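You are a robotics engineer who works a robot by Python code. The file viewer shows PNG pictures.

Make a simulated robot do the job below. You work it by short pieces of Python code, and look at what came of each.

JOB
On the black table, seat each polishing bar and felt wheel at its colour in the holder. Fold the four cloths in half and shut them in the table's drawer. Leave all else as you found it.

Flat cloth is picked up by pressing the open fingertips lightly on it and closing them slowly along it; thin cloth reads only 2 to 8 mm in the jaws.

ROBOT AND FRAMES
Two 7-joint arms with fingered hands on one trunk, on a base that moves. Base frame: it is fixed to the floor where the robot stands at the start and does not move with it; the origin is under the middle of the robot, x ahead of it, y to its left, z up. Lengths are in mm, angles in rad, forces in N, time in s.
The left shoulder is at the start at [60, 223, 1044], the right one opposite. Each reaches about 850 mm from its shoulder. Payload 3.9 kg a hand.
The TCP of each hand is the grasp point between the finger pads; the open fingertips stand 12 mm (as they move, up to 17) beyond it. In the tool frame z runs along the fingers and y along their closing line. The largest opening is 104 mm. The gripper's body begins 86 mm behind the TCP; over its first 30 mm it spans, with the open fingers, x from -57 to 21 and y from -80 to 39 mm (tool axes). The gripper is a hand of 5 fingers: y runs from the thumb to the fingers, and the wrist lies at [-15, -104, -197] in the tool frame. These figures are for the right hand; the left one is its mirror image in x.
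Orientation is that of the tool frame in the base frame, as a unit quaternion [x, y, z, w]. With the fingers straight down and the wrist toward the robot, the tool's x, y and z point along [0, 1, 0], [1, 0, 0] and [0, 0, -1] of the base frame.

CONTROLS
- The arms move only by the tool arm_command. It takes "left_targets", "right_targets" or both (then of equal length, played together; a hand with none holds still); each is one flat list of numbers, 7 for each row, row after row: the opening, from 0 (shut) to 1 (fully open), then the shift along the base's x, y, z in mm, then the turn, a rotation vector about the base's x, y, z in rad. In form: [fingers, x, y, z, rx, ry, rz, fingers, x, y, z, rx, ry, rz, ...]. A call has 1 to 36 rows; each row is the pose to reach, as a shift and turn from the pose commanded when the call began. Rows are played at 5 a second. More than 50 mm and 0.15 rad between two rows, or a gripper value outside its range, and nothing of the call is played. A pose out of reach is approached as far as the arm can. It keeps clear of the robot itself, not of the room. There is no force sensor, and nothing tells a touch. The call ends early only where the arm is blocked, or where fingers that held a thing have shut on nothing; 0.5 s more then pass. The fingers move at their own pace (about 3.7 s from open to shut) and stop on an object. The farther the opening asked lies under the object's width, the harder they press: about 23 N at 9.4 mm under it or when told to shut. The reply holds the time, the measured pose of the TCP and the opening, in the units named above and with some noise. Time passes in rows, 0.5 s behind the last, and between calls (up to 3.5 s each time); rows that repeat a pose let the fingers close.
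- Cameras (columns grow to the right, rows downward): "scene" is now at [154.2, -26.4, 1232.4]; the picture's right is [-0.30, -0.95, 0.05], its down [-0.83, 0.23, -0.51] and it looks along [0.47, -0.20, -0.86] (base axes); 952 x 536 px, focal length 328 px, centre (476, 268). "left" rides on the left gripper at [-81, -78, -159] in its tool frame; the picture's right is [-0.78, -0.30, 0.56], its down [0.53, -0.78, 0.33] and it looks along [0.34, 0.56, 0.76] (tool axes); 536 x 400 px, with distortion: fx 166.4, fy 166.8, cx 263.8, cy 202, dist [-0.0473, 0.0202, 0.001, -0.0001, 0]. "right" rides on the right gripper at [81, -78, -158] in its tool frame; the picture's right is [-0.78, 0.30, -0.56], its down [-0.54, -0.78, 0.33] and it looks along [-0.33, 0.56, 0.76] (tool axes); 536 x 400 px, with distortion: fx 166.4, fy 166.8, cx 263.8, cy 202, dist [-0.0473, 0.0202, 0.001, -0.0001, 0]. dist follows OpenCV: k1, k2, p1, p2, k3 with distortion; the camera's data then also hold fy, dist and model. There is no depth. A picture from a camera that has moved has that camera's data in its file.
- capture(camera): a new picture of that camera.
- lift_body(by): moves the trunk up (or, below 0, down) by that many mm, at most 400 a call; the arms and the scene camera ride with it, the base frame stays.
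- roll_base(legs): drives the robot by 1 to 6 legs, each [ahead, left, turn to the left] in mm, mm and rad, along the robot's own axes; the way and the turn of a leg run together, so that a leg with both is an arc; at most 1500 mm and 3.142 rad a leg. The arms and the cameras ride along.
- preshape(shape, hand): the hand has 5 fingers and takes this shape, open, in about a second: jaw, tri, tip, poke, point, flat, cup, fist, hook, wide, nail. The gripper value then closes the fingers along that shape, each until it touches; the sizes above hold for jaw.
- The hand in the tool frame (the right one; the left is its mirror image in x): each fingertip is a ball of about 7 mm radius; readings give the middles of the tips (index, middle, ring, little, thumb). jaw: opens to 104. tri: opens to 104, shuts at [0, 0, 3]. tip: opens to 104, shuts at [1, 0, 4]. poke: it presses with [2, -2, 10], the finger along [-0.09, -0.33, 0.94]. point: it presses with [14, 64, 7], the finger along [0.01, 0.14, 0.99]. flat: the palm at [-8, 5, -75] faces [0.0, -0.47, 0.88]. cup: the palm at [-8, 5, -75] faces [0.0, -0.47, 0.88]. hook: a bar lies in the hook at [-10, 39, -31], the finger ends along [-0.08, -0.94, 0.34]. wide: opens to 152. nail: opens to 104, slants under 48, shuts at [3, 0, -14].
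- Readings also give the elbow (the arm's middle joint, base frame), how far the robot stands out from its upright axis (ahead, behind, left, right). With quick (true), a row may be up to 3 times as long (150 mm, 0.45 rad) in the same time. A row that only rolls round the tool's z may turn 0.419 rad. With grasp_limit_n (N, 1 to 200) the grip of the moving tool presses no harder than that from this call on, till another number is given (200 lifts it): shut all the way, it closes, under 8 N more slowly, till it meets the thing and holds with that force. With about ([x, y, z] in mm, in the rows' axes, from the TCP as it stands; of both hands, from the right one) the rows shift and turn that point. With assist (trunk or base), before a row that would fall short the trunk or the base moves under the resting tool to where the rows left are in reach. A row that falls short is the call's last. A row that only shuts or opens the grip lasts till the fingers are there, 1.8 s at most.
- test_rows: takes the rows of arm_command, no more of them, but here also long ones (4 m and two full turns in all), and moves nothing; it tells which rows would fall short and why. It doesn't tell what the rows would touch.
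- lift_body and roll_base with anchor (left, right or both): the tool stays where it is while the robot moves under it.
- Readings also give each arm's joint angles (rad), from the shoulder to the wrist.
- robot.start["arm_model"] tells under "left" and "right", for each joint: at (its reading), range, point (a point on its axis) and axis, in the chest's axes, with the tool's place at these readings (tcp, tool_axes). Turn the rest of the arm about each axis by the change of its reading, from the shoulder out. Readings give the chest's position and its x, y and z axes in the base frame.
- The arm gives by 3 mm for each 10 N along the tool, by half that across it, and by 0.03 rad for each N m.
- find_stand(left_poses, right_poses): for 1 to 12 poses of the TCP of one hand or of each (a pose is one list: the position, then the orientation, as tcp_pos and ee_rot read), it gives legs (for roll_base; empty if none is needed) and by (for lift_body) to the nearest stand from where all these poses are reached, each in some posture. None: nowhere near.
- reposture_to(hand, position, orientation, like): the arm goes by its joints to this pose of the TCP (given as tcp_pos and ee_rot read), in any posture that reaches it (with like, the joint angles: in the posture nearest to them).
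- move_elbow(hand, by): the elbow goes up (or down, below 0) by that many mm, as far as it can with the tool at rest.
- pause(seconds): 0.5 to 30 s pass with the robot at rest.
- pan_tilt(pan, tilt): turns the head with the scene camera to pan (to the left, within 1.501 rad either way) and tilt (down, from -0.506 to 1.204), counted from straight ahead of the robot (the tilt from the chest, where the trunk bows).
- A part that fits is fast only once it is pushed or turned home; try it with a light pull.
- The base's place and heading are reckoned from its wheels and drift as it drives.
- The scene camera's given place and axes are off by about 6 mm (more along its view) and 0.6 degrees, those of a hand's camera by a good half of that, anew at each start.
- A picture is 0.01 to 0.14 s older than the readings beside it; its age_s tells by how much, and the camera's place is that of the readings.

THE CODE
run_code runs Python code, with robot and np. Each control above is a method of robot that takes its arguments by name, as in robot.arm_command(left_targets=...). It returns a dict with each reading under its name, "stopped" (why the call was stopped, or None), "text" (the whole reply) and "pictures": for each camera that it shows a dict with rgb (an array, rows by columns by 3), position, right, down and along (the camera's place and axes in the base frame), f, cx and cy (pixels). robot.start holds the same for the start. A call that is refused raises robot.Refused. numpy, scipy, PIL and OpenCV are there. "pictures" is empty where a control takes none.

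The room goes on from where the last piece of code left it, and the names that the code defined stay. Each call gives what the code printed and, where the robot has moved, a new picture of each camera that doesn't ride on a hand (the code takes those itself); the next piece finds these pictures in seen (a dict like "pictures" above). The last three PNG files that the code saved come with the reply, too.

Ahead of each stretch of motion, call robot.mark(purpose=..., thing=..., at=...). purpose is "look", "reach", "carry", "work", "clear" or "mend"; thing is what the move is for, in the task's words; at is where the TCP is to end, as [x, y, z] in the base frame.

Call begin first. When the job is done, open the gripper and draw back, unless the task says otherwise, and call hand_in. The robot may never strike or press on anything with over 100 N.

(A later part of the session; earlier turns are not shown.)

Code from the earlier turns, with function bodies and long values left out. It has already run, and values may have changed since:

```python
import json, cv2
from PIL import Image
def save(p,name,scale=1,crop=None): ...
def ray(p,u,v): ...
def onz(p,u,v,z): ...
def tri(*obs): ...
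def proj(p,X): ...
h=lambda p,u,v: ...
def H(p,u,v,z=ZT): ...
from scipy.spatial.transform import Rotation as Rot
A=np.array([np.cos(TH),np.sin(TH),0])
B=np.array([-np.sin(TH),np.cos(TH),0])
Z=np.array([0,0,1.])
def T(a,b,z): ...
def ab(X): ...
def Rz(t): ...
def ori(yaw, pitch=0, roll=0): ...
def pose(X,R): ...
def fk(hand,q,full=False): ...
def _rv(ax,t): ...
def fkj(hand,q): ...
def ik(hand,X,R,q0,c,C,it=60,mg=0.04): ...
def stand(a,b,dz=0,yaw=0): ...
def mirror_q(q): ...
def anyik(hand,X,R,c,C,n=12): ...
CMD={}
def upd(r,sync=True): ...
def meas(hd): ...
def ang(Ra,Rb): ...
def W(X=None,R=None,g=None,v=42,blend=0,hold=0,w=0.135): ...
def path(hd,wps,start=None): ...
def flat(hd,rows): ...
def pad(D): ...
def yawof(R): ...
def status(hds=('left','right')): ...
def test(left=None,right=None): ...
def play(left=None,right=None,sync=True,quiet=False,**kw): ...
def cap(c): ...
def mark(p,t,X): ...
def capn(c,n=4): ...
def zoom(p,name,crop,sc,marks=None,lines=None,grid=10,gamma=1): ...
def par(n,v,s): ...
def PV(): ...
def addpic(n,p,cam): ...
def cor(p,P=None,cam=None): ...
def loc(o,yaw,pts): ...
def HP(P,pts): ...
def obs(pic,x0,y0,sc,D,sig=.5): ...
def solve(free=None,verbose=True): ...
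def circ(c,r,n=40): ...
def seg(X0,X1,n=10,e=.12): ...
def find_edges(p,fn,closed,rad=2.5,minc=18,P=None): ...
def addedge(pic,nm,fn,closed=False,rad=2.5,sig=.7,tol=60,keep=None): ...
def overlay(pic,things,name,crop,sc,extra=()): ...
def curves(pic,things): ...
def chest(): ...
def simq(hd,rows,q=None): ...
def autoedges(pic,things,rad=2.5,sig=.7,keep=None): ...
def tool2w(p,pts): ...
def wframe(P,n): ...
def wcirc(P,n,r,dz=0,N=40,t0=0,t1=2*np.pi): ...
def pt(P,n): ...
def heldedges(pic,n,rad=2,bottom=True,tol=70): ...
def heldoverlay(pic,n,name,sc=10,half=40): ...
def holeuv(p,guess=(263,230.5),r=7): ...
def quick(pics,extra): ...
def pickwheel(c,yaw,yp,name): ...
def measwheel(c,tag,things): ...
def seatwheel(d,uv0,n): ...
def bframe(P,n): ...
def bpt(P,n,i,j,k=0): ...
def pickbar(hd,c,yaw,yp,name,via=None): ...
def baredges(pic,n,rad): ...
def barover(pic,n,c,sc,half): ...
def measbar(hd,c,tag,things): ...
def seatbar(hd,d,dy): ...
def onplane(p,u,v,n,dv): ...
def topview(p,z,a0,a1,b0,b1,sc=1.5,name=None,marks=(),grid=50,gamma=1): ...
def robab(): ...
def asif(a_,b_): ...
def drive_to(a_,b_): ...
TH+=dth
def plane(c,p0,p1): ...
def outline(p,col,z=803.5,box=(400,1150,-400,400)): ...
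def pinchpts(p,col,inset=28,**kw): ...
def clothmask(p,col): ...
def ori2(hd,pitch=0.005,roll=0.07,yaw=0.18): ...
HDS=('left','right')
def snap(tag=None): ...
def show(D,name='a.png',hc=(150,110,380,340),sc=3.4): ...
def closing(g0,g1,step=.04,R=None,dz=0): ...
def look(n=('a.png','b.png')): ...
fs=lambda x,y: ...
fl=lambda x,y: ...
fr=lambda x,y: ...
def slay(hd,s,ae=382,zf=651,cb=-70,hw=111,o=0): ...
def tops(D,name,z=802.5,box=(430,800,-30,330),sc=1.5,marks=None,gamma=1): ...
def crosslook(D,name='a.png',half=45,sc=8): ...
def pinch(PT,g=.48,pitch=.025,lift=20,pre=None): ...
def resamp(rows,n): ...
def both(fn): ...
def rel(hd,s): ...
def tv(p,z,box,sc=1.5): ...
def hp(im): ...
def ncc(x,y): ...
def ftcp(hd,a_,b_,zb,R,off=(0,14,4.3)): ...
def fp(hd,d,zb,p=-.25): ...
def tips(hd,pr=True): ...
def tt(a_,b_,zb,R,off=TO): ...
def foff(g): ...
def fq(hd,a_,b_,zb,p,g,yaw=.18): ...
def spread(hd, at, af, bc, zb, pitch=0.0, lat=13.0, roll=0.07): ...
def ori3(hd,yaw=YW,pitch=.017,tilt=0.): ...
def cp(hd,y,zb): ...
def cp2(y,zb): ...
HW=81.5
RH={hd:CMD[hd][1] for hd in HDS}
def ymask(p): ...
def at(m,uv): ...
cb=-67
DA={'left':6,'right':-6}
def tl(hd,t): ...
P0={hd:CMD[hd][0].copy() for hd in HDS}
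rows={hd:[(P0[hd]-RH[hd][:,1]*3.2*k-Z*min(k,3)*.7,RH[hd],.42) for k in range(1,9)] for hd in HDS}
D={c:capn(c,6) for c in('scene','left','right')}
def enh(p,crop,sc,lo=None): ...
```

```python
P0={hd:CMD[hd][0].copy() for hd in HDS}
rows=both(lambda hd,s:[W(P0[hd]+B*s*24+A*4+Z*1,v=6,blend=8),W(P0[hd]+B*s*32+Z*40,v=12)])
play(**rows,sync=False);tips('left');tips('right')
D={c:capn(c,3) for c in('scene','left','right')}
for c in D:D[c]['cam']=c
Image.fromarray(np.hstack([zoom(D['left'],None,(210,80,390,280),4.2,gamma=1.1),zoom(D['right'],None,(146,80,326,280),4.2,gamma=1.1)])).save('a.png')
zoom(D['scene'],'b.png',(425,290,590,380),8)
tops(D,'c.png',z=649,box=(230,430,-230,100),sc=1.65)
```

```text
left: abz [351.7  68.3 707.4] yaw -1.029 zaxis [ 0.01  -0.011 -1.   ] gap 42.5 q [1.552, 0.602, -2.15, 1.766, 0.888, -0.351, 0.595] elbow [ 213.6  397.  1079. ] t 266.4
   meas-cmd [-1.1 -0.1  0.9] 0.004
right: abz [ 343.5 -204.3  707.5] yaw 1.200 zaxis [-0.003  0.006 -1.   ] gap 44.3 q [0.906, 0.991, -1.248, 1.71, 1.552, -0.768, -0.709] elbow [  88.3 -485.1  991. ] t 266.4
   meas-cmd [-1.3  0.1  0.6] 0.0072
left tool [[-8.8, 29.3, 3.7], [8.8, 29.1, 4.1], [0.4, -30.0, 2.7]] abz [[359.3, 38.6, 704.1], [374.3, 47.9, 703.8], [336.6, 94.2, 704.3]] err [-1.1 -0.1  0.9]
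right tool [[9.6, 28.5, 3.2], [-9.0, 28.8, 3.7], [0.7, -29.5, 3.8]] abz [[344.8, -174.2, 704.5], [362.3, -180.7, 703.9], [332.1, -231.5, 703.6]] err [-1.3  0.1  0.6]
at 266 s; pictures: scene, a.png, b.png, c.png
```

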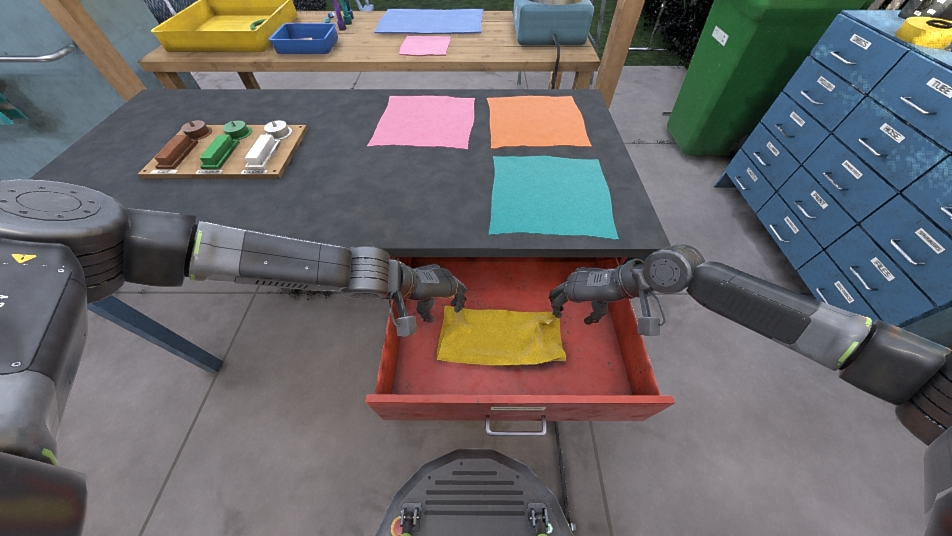

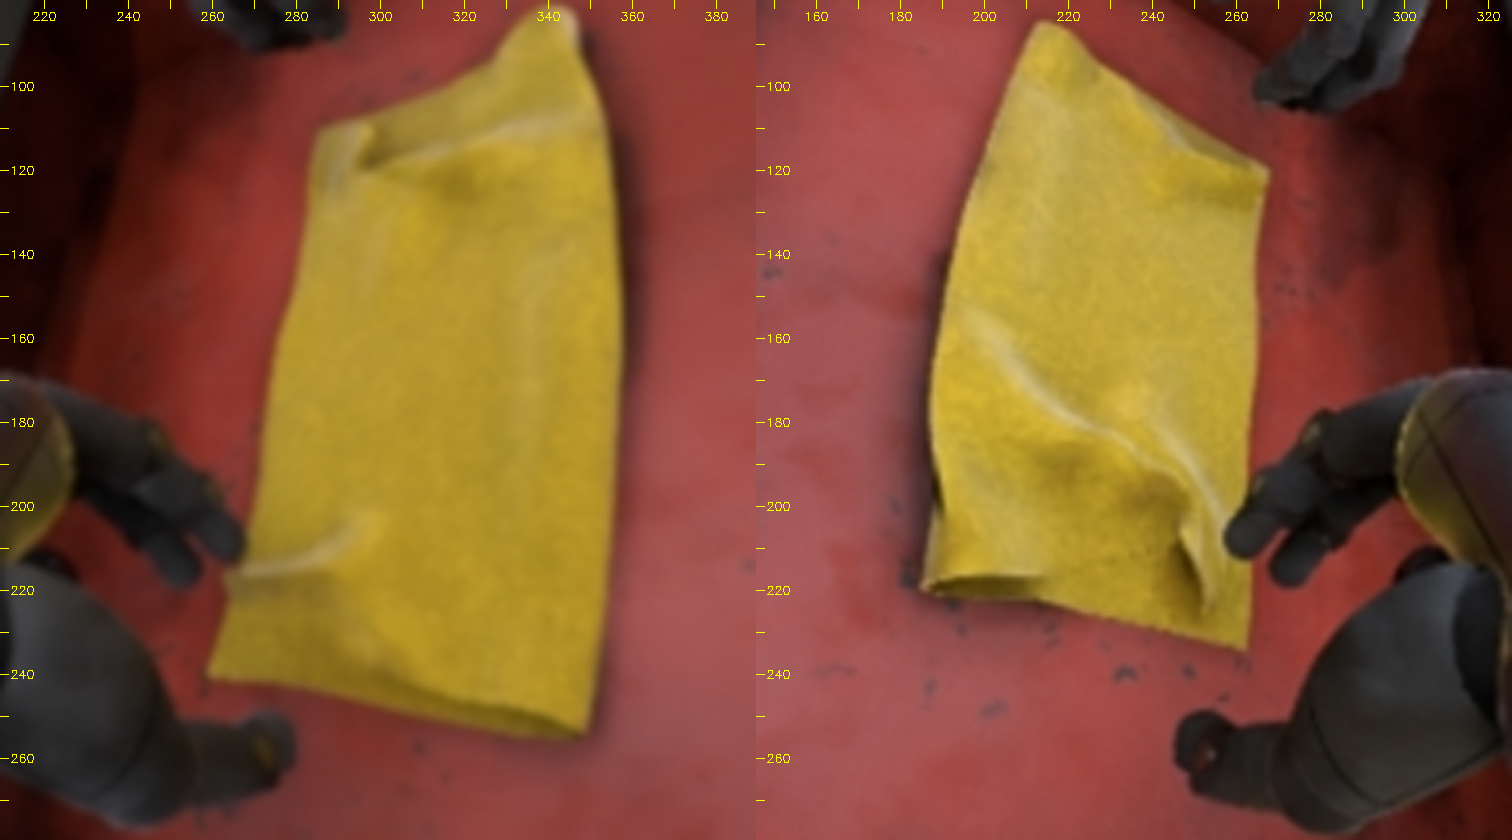

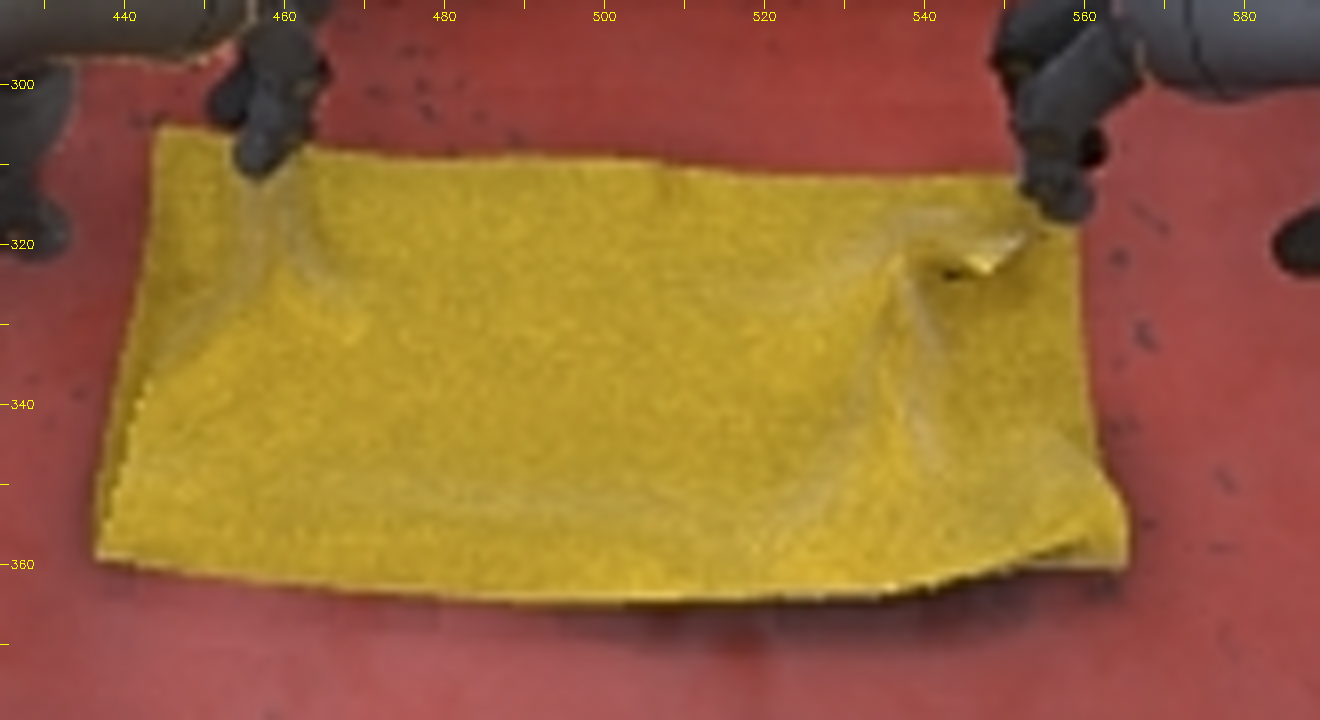

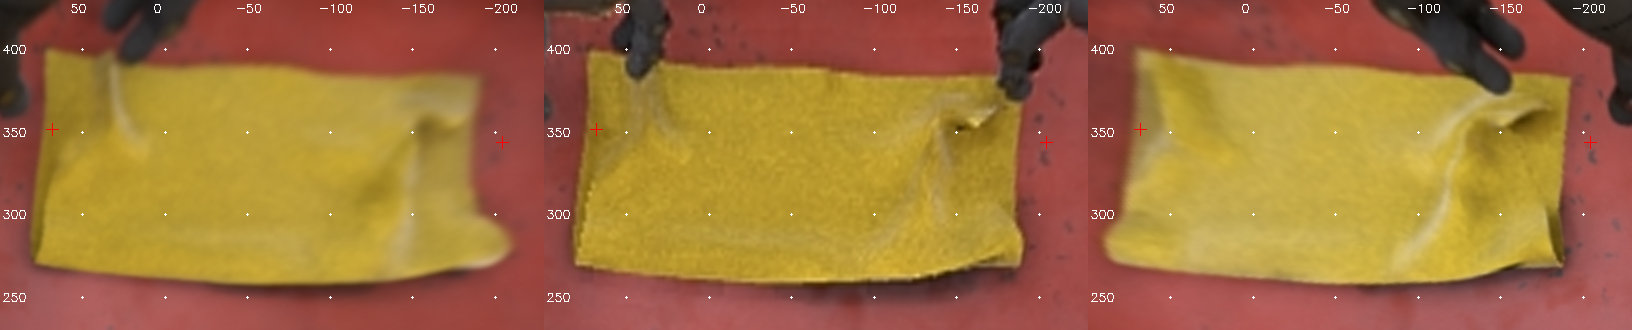

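```python
D={c:capn(c,8) for c in('scene','left','right')}
for c in D:D[c]['cam']=c
def enh(p,crop,sc,k=1.0,col='y'):
    x0,y0,x1,y1=crop;im=p['rgb'][y0:y1,x0:x1].astype(np.float32);g=im.mean(-1)
    d=g-cv2.GaussianBlur(g,(0,0),3.0)
    o=np.clip(im*0.9+np.clip(d,-14,14)[...,None]*4*k,0,255)
    q=dict(p);r=p['rgb'].copy();r[y0:y1,x0:x1]=o.astype(np.uint8);q['rgb']=r
    return zoom(q,None,crop,sc)
Image.fromarray(np.vstack([np.hstack([enh(D['left'],(250,185,340,265),8),enh(D['right'],(195,75,285,155),8)]),np.hstack([enh(D['left'],(270,80,360,160),8),enh(D['right'],(180,165,270,245),8)])])).save('a.png')
```

```text
at 266 s; pictures: a.png
```

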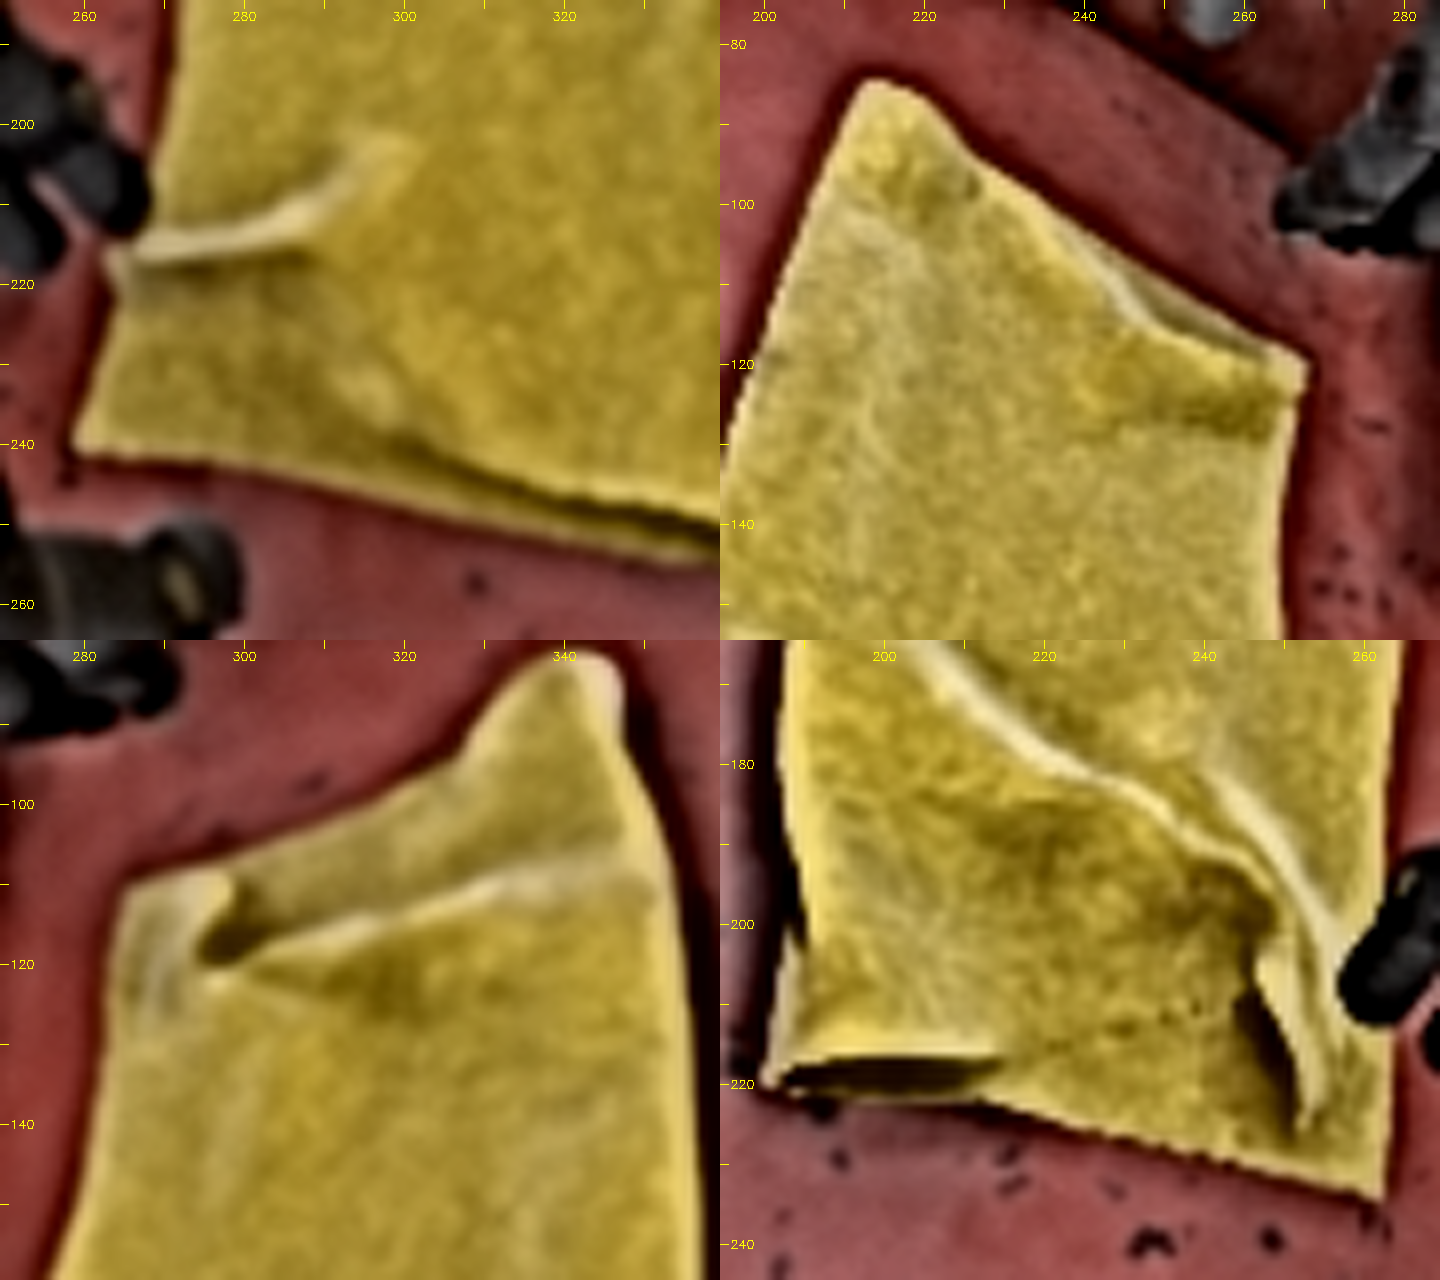

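```python
YY={'left':1.03,'right':1.2};FS={'left':(379,43),'right':(363,-161)};ZB={'left':645.6,'right':644.8}
def sp(hd,db,zb):
    s=1 if hd=='left' else -1;R_k=ori3(hd,YY[hd],-.1)
    return T(FS[hd][0]+db*.07*s,FS[hd][1]+s*db,zb+7)-R_k@np.array([0,29,3.7]),R_k
rows=both(lambda hd,s:[W(*sp(hd,-3,662),v=14,blend=8),W(sp(hd,0,ZB[hd])[0],v=5),W(sp(hd,23,ZB[hd])[0],v=6),W(sp(hd,25,665)[0],v=9,blend=8),W(sp(hd,15,715)[0],v=18)])
if 'every row' in test(**rows):
    mark('work','yellow cloth: smooth the top half',sp('left',23,646)[0])
    play(**rows,sync=False)
    D={c:capn(c,4) for c in('scene','left','right')}
    for c in D:D[c]['cam']=c
    Image.fromarray(np.hstack([enh(D['left'],(220,80,390,280),4.4,.6),enh(D['right'],(146,80,316,280),4.4,.6)])).save('a.png')
    Image.fromarray(enh(D['scene'],(425,290,590,380),8,.6)).save('b.png')
    tops(D,'c.png',z=649,box=(230,430,-230,100),sc=1.65)
```

```text
17 rows: every row is in reach
left fingertips at the last pose, as now bent (base frame): [[375.0, -7.0, 723.0], [391.0, 0.0, 723.0], [395.0, 34.0, 785.0], [405.0, 38.0, 792.0], [362.0, 51.0, 729.0]]
right fingertips at the last pose, as now bent (base frame): [[321.0, -227.0, 722.0], [336.0, -236.0, 722.0], [335.0, -270.0, 784.0], [345.0, -276.0, 791.0], [299.0, -282.0, 729.0]]
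left: abz [364.9  82.3 729.4] yaw -1.030 zaxis [-0.05   0.084 -0.995] gap 42.5 q [1.607, 0.59, -2.103, 1.73, 1.251, -0.489, 0.284] elbow [ 217.2  393.5 1096. ] t 270.3
   meas-cmd [-0.5 -0.2  0.8] 0.0024
right: abz [ 350.8 -202.7  729. ] yaw 1.200 zaxis [-0.037 -0.088 -0.995] gap 43.9 q [1.005, 0.958, -1.279, 1.731, 1.459, -0.897, -0.562] elbow [ 106.4 -478.2 1001. ] t 270.3
   meas-cmd [-0.8 -0.1  0.4] 0.0048
at 270 s; pictures: scene, a.png, b.png, c.png
```

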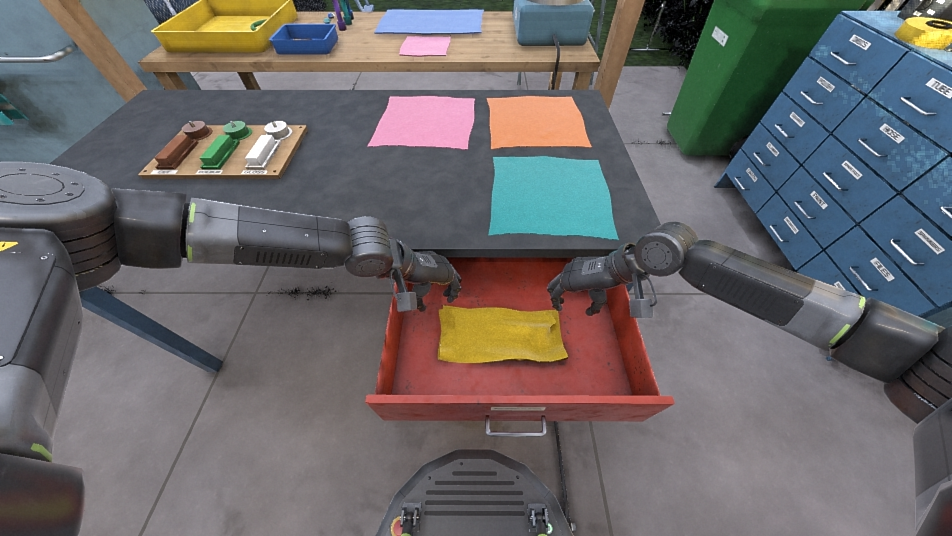

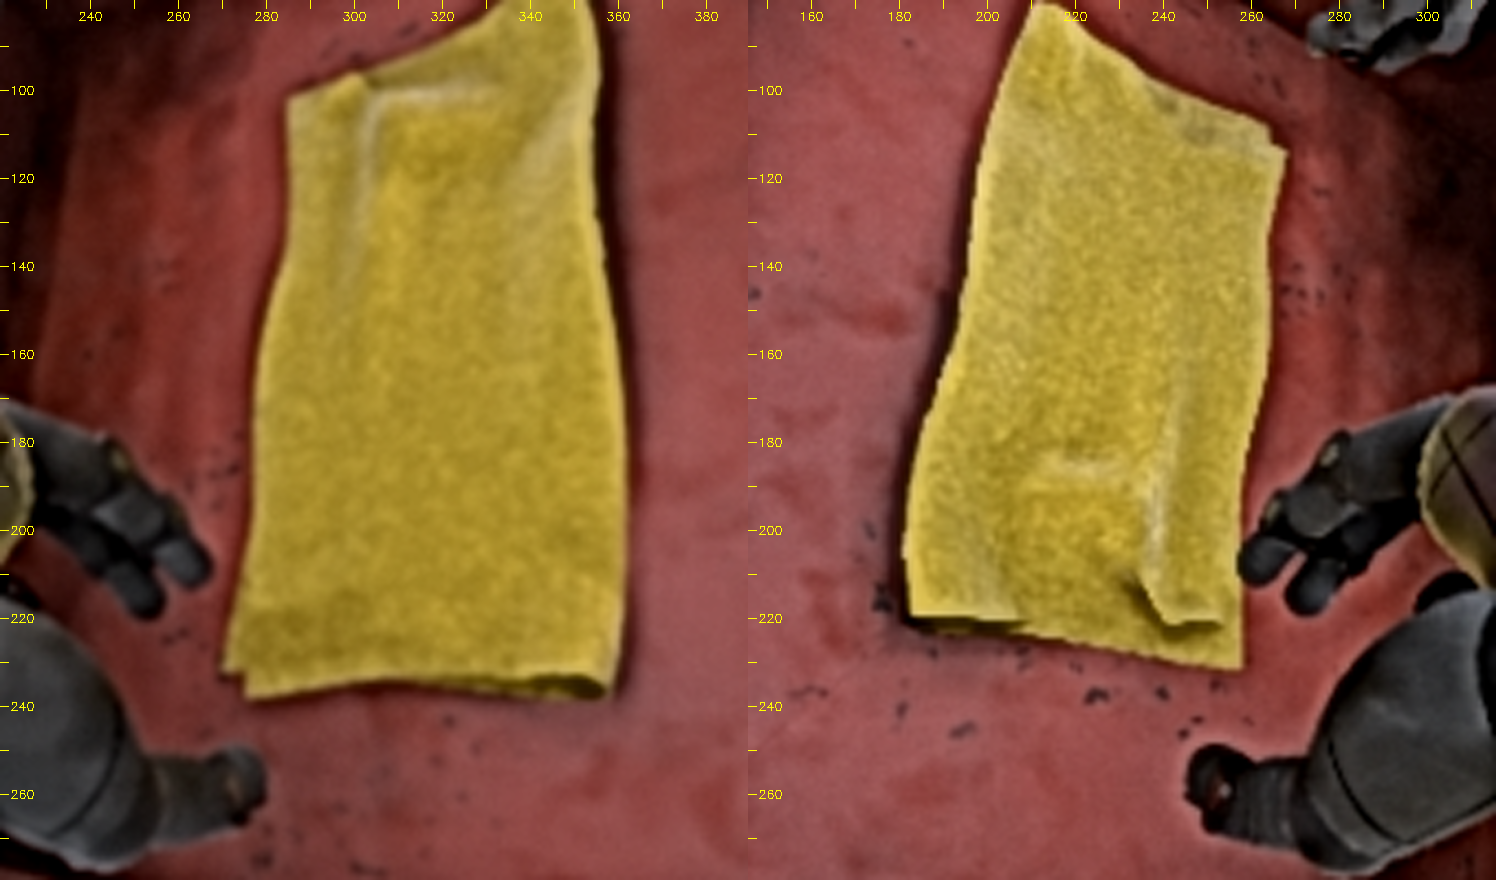

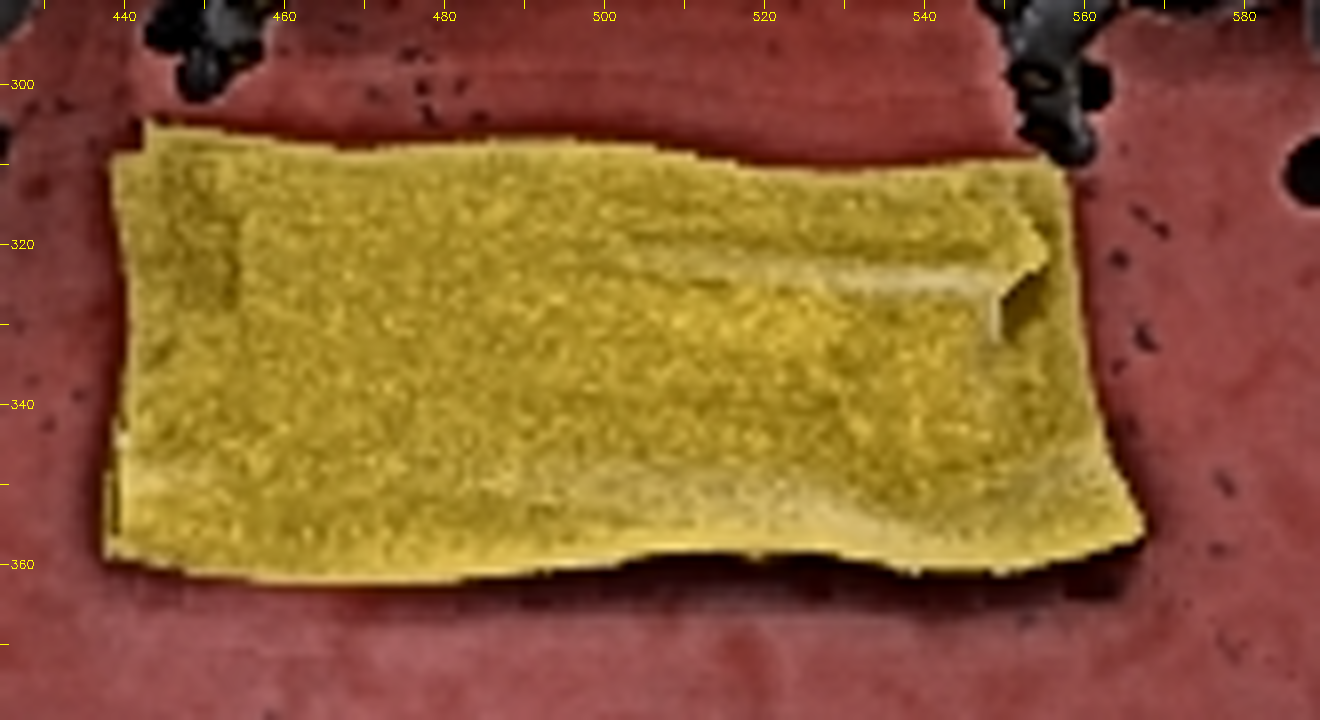

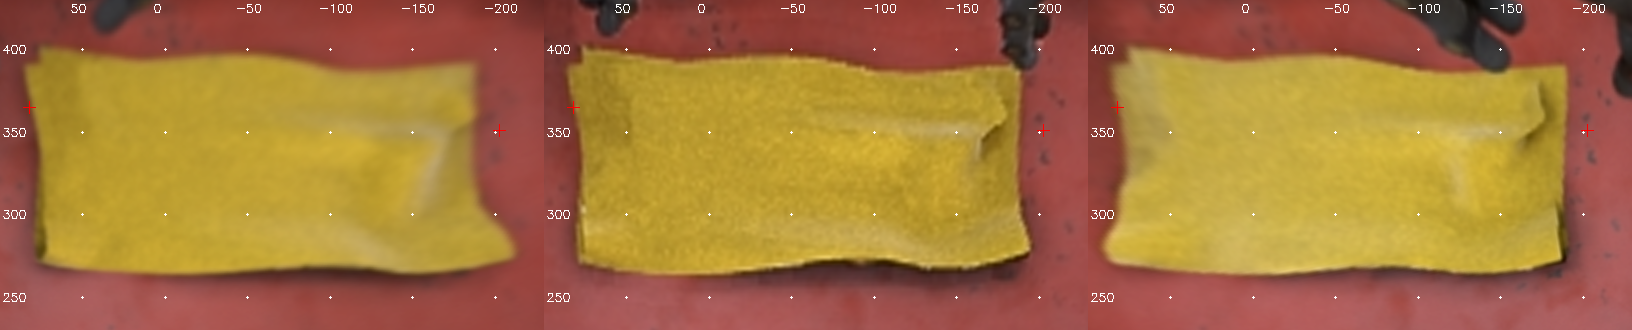

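```python
S0_=capn('scene',6);S0_['cam']='scene'
topview(S0_,802.5,420,1120,-380,330,1.5,name='a.png');
```

```text
at 270 s; pictures: a.png
```

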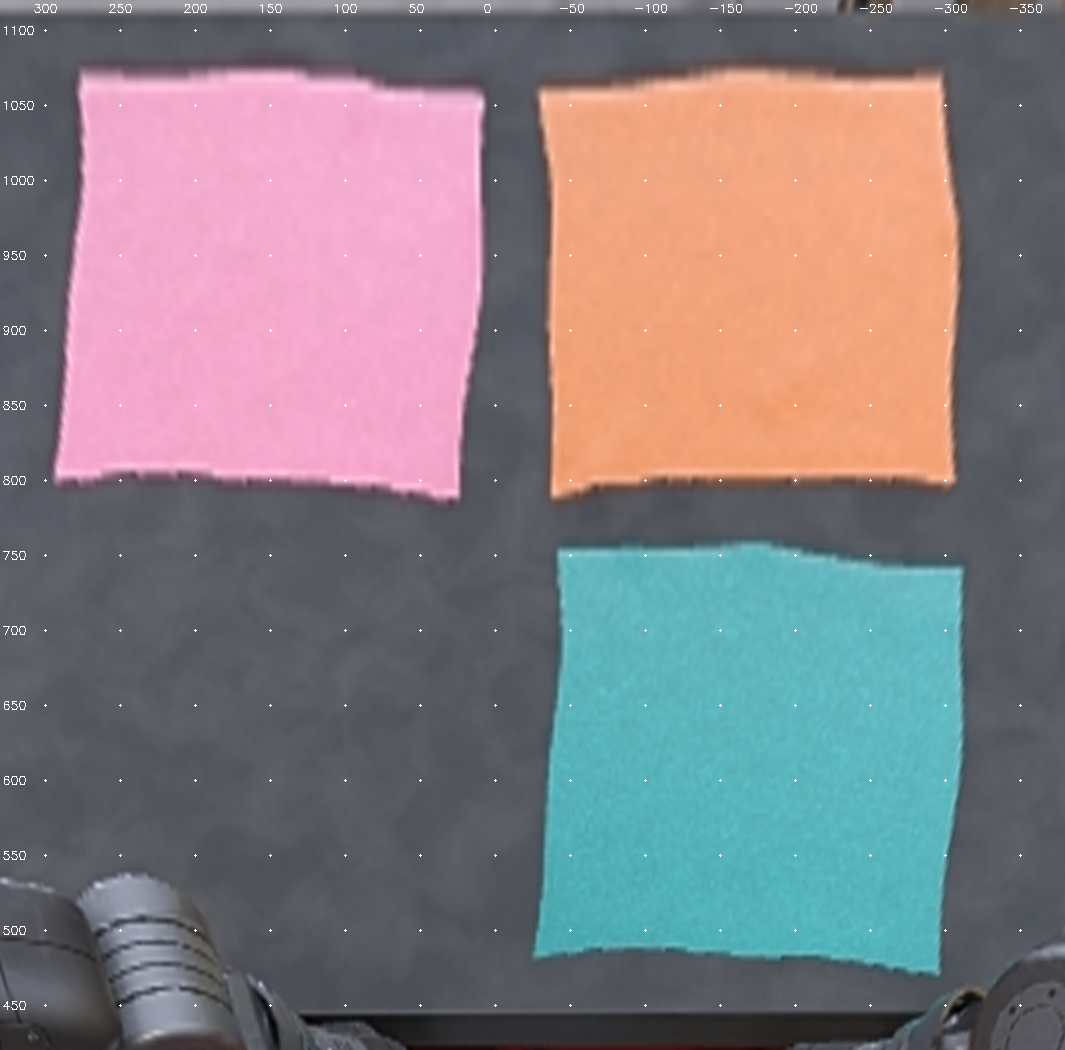

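```python
def oe(hd,p):return ori2(hd,p,roll=.14,yaw=.08)
def fe(hd,a_,b_,zb,p,g):
    "TCP for finger mid at (a,b), lowest finger bottom at zb"
    R_k=oe(hd,p);y=7+52*g
    lo=min((R_k@np.array([x,0,0]))[2] for x in(-9,9))
    return T(a_,b_,zb+7-lo)-R_k@np.array([0,y,3.6]),R_k
ZT2={'left':801.3,'right':800.8}
ED={'left':(485,-54,.79),'right':(474,-268,.66)};AF=448
def app(hd,s):
    e,b_,g=ED[hd];c=e+33.5
    return [W(*fe(hd,415,b_+(15 if s>0 else 10),826,.45,g),g,v=30,blend=25),W(*fe(hd,c,b_,817,.55,g),v=22,blend=8),W(fe(hd,c,b_,807,.55,g)[0],v=6,blend=2),W(fe(hd,c,b_,ZT2[hd],.55,g)[0],v=3)]
rows=both(app)
N=7
for hd in HDS:
    e,b_,g=ED[hd];c=e+33.5
    rows[hd]+=[(*fe(hd,c+(AF-c)*k/N,b_+6*k/N,ZT2[hd],.55,g),g) for k in range(1,N+1)]
ext={hd:rows[hd]+[(T(430,ED[hd][1]+6,803),oe(hd,.8),0),(T(455,ED[hd][1]+6,900),oe(hd,.55),0),(T(445,-55+s*107,1070),oe(hd,.25),0),(T(440,-55+s*107,925),oe(hd,.0),0),(T(225,-55+s*107,755),oe(hd,-.25),0),(T(355,-55+s*107,680),oe(hd,-.25),0)] for hd,s in(('left',1),('right',-1))}
t=test(**ext)
for hd in HDS:
    print(hd,[ (ab(X+R@np.array([0,-(8+52*g),3])).round().tolist()) for X,R,g in rows[hd][::2]])
```

```text
30 rows: every row is in reach
left fingertips at the last pose, as now bent (base frame): [[382.0, -20.0, 672.0], [386.0, -4.0, 669.0], [370.0, 26.0, 731.0], [374.0, 38.0, 737.0], [329.0, 2.0, 685.0]]
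right fingertips at the last pose, as now bent (base frame): [[352.0, -209.0, 671.0], [350.0, -227.0, 668.0], [326.0, -250.0, 731.0], [326.0, -262.0, 736.0], [294.0, -214.0, 684.0]]
left [[336.0, 108.0, 738.0], [330.0, 72.0, 751.0], [327.0, 35.0, 766.0], [327.0, -4.0, 780.0], [345.0, -33.0, 788.0], [387.0, -39.0, 782.0], [428.0, -45.0, 775.0], [436.0, -46.0, 764.0], [436.0, -46.0, 758.0], [416.0, -44.0, 758.0], [396.0, -43.0, 758.0], [376.0, -41.0, 758.0]]
right [[334.0, -246.0, 737.0], [332.0, -254.0, 751.0], [332.0, -258.0, 766.0], [334.0, -262.0, 780.0], [344.0, -262.0, 791.0], [385.0, -269.0, 790.0], [429.0, -274.0, 782.0], [437.0, -275.0, 771.0], [437.0, -275.0, 765.0], [420.0, -273.0, 765.0], [403.0, -271.0, 765.0], [386.0, -270.0, 765.0]]
at 270 s; pictures: scene
```

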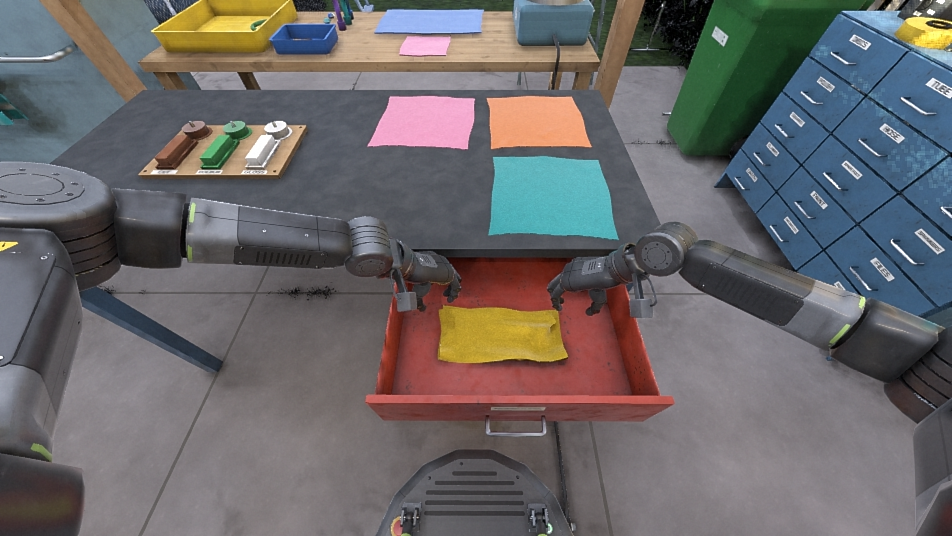

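```python
ED={'left':(485,-54,.85),'right':(474,-268,.72)}
rows=both(app);N=7
rows2={}
for hd in HDS:
    e,b_,g=ED[hd];c=e+33.5
    rows[hd]+=[(*fe(hd,c+(AF-c)*k/N,b_+6*k/N,ZT2[hd],.55,g),g) for k in range(1,N+1)]
if 'every row' in test(**rows):
    mark('reach','teal cloth: draw its near edge over the table edge',rows['left'][-1][0])
    play(**rows,sync=False);tips('left');tips('right')
    D=snap()
    Image.fromarray(np.hstack([zoom(D['left'],None,(170,60,470,340),2.6),zoom(D['right'],None,(66,60,366,340),2.6)])).save('a.png')
    mk=[q for hd in HDS for q in tips(hd,False)]
    tops(D,'c.png',z=802.5,box=(370,720,-340,20),sc=1.5,marks=mk)
```

```text
24 rows: every row is in reach
left fingertips at the last pose, as now bent (base frame): [[413.0, -122.0, 798.0], [418.0, -105.0, 797.0], [364.0, -70.0, 827.0], [363.0, -57.0, 831.0], [367.0, -101.0, 767.0]]
right fingertips at the last pose, as now bent (base frame): [[387.0, -320.0, 801.0], [387.0, -338.0, 800.0], [325.0, -355.0, 829.0], [320.0, -367.0, 834.0], [337.0, -326.0, 770.0]]
left: abz [401.4 -43.5 785.8] yaw -0.092 zaxis [ 0.521 -0.139 -0.842] gap 91.8 q [1.063, 0.314, -1.674, 1.836, -0.281, -1.384, 1.7] elbow [199.6 307.7 940. ] t 275.6
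   meas-cmd [-1.5 -0.1  0.9] 0.0047
right: abz [ 408.1 -266.3  788.3] yaw 0.095 zaxis [ 0.519  0.145 -0.842] gap 75.6 q [0.202, 1.023, -0.579, 2.023, -0.161, -0.562, 1.255] elbow [ -21.4 -495.7  943. ] t 275.6
   meas-cmd [-0.5 -0.3  0.3] 0.0066
left tool [[-8.6, 51.5, 4.1], [9.0, 51.1, 3.9], [-0.6, -52.0, 3.8]] abz [[445.7, -56.6, 810.5], [447.7, -39.1, 809.1], [359.6, -40.6, 754.9]] err [-1.5 -0.1  0.9]
right tool [[10.0, 44.1, 3.8], [-8.9, 43.8, 4.1], [0.0, -46.1, 3.2]] abz [[445.8, -252.3, 809.4], [448.4, -270.9, 807.5], [371.0, -269.5, 761.0]] err [-0.5 -0.3  0.3]
at 276 s; pictures: scene, a.png, c.png
```

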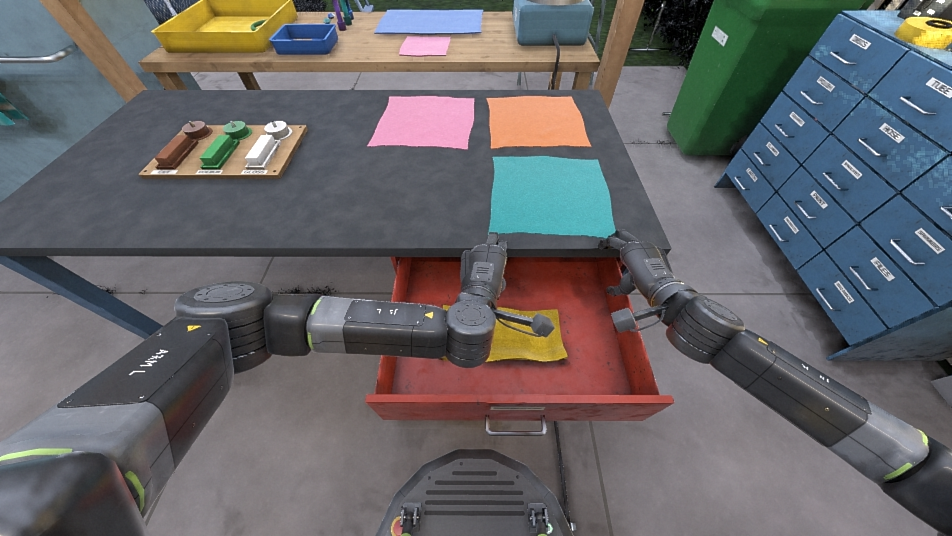

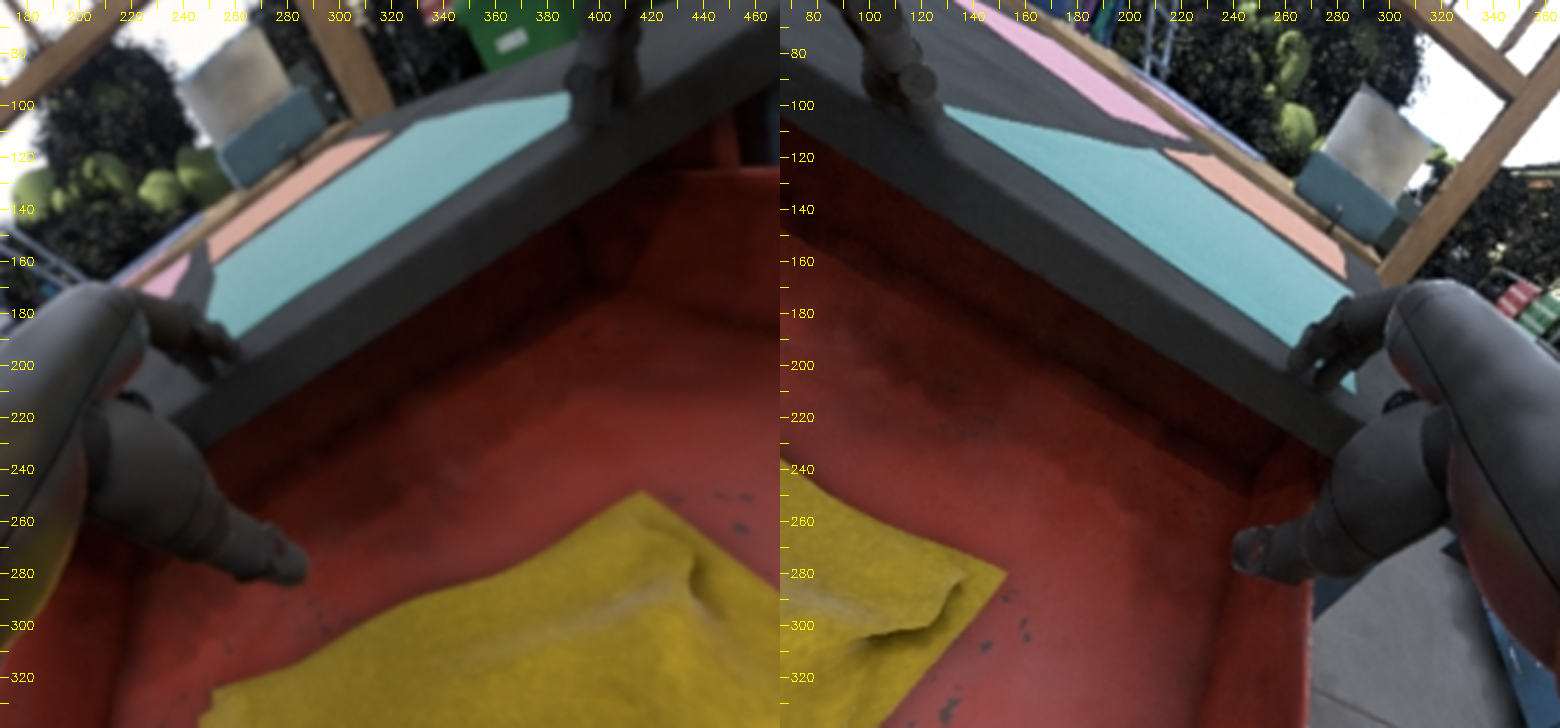

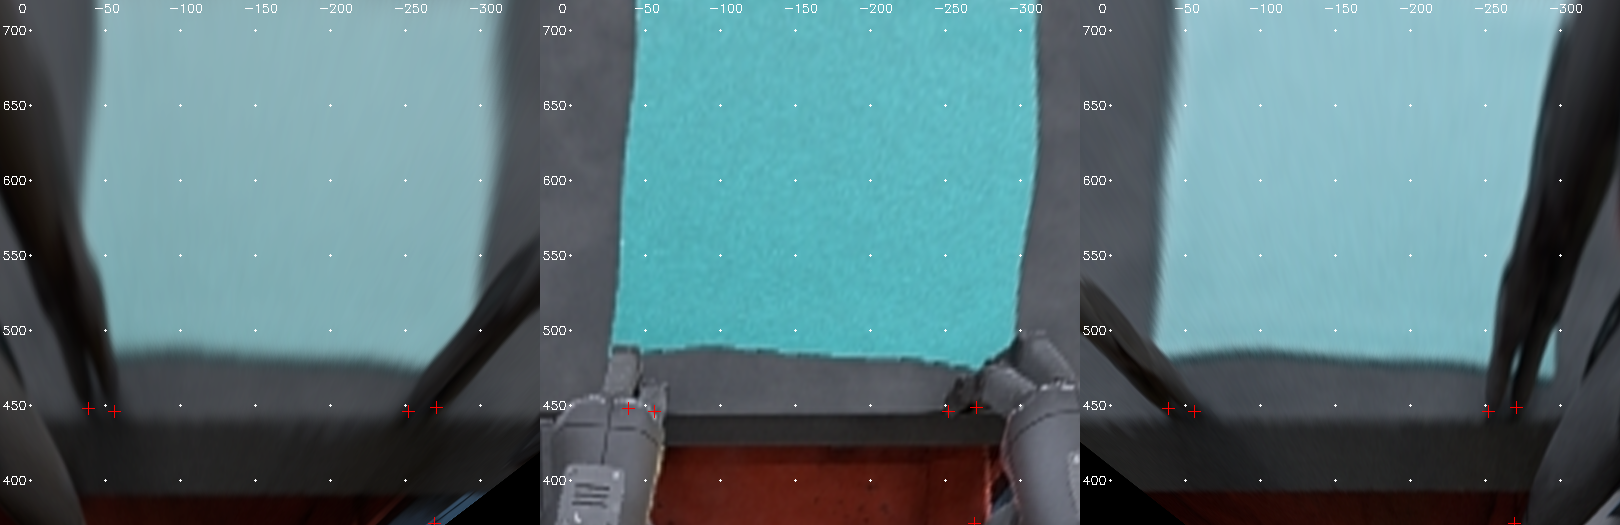

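```python
ZT2={'left':797.8,'right':797.3}
def app2(hd,s):
    e,b_,g=ED[hd];c=e+33.5
    return [W(fe(hd,460,b_+5,808,.55,g)[0],v=12,blend=5),W(fe(hd,c-3,b_,808,.55,g)[0],v=18,blend=6),W(fe(hd,c,b_,ZT2[hd],.55,g)[0],v=3.5)]
rows=both(app2)
play(**rows,sync=False);tips('left');tips('right');
```

```text
left: abz [471.3 -50.1 783.8] yaw -0.096 zaxis [ 0.526 -0.139 -0.839] gap 91.1 q [1.114, 0.26, -1.623, 1.597, -0.22, -1.187, 1.693] elbow [212.5 290.5 953. ] t 277.7
   meas-cmd [-2.2 -0.6  2.4] 0.0107
right: abz [ 467.  -272.2  786.4] yaw 0.094 zaxis [ 0.525  0.143 -0.839] gap 75.6 q [0.429, 0.953, -0.702, 1.824, -0.04, -0.496, 1.161] elbow [  22.7 -480.5  936. ] t 277.7
   meas-cmd [-1.1 -0.2  1.9] 0.0096
left tool [[-8.6, 51.5, 4.1], [9.3, 52.2, 3.5], [-0.6, -52.0, 3.8]] abz [[515.4, -63.3, 808.8], [518.2, -45.6, 808.3], [429.6, -47.0, 752.6]] err [-2.2 -0.6  2.4]
right tool [[10.0, 44.1, 3.8], [-8.7, 45.6, 3.2], [0.0, -46.1, 3.2]] abz [[504.6, -258.3, 807.7], [508.2, -276.7, 807.6], [430.0, -275.4, 758.9]] err [-1.1 -0.2  1.9]
at 278 s; pictures: scene
```

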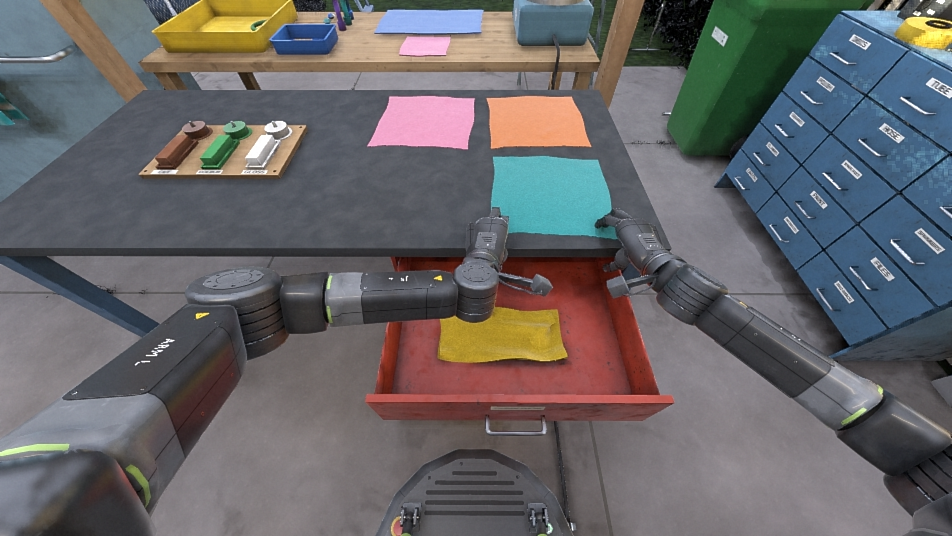

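```python
AF=449;N=7
rows={hd:[(*fe(hd,ED[hd][0]+33.5+(AF-ED[hd][0]-33.5)*k/N,ED[hd][1]+6*k/N,ZT2[hd],.55,ED[hd][2]),ED[hd][2]) for k in range(1,N+1)] for hd in HDS}
play(**rows,sync=False);tips('left');tips('right')
D=snap()
Image.fromarray(np.hstack([zoom(D['left'],None,(170,60,470,340),2.6,gamma=.8),zoom(D['right'],None,(66,60,366,340),2.6,gamma=.8)])).save('a.png')
mk=[q for hd in HDS for q in tips(hd,False)]
tops(D,'c.png',z=800.5,box=(370,720,-340,20),sc=1.5,marks=mk)
```

```text
left: abz [402.7 -43.6 783. ] yaw -0.094 zaxis [ 0.524 -0.139 -0.84 ] gap 86.0 q [1.056, 0.312, -1.674, 1.826, -0.29, -1.377, 1.703] elbow [198.7 307.5 938. ] t 279.7
   meas-cmd [-1.3 -0.2  1.6] 0.0075
right: abz [ 409.8 -266.7  786.3] yaw 0.094 zaxis [ 0.525  0.143 -0.839] gap 76.3 q [0.197, 1.012, -0.574, 2.012, -0.171, -0.553, 1.253] elbow [ -21.8 -493.7  940. ] t 279.7
   meas-cmd [ 0.2 -0.7  1.8] 0.0096
left tool [[-8.5, 52.4, 4.5], [9.5, 50.4, 3.7], [1.1, -52.3, 2.4]] abz [[447.8, -56.8, 808.0], [448.3, -38.7, 806.2], [360.1, -38.7, 752.8]] err [-1.3 -0.2  1.6]
right tool [[10.0, 44.1, 3.8], [-8.7, 45.0, 3.4], [0.0, -46.1, 3.2]] abz [[447.4, -252.8, 807.6], [450.6, -271.2, 807.0], [372.8, -269.9, 758.8]] err [ 0.2 -0.7  1.8]
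at 280 s; pictures: scene, a.png, c.png
```

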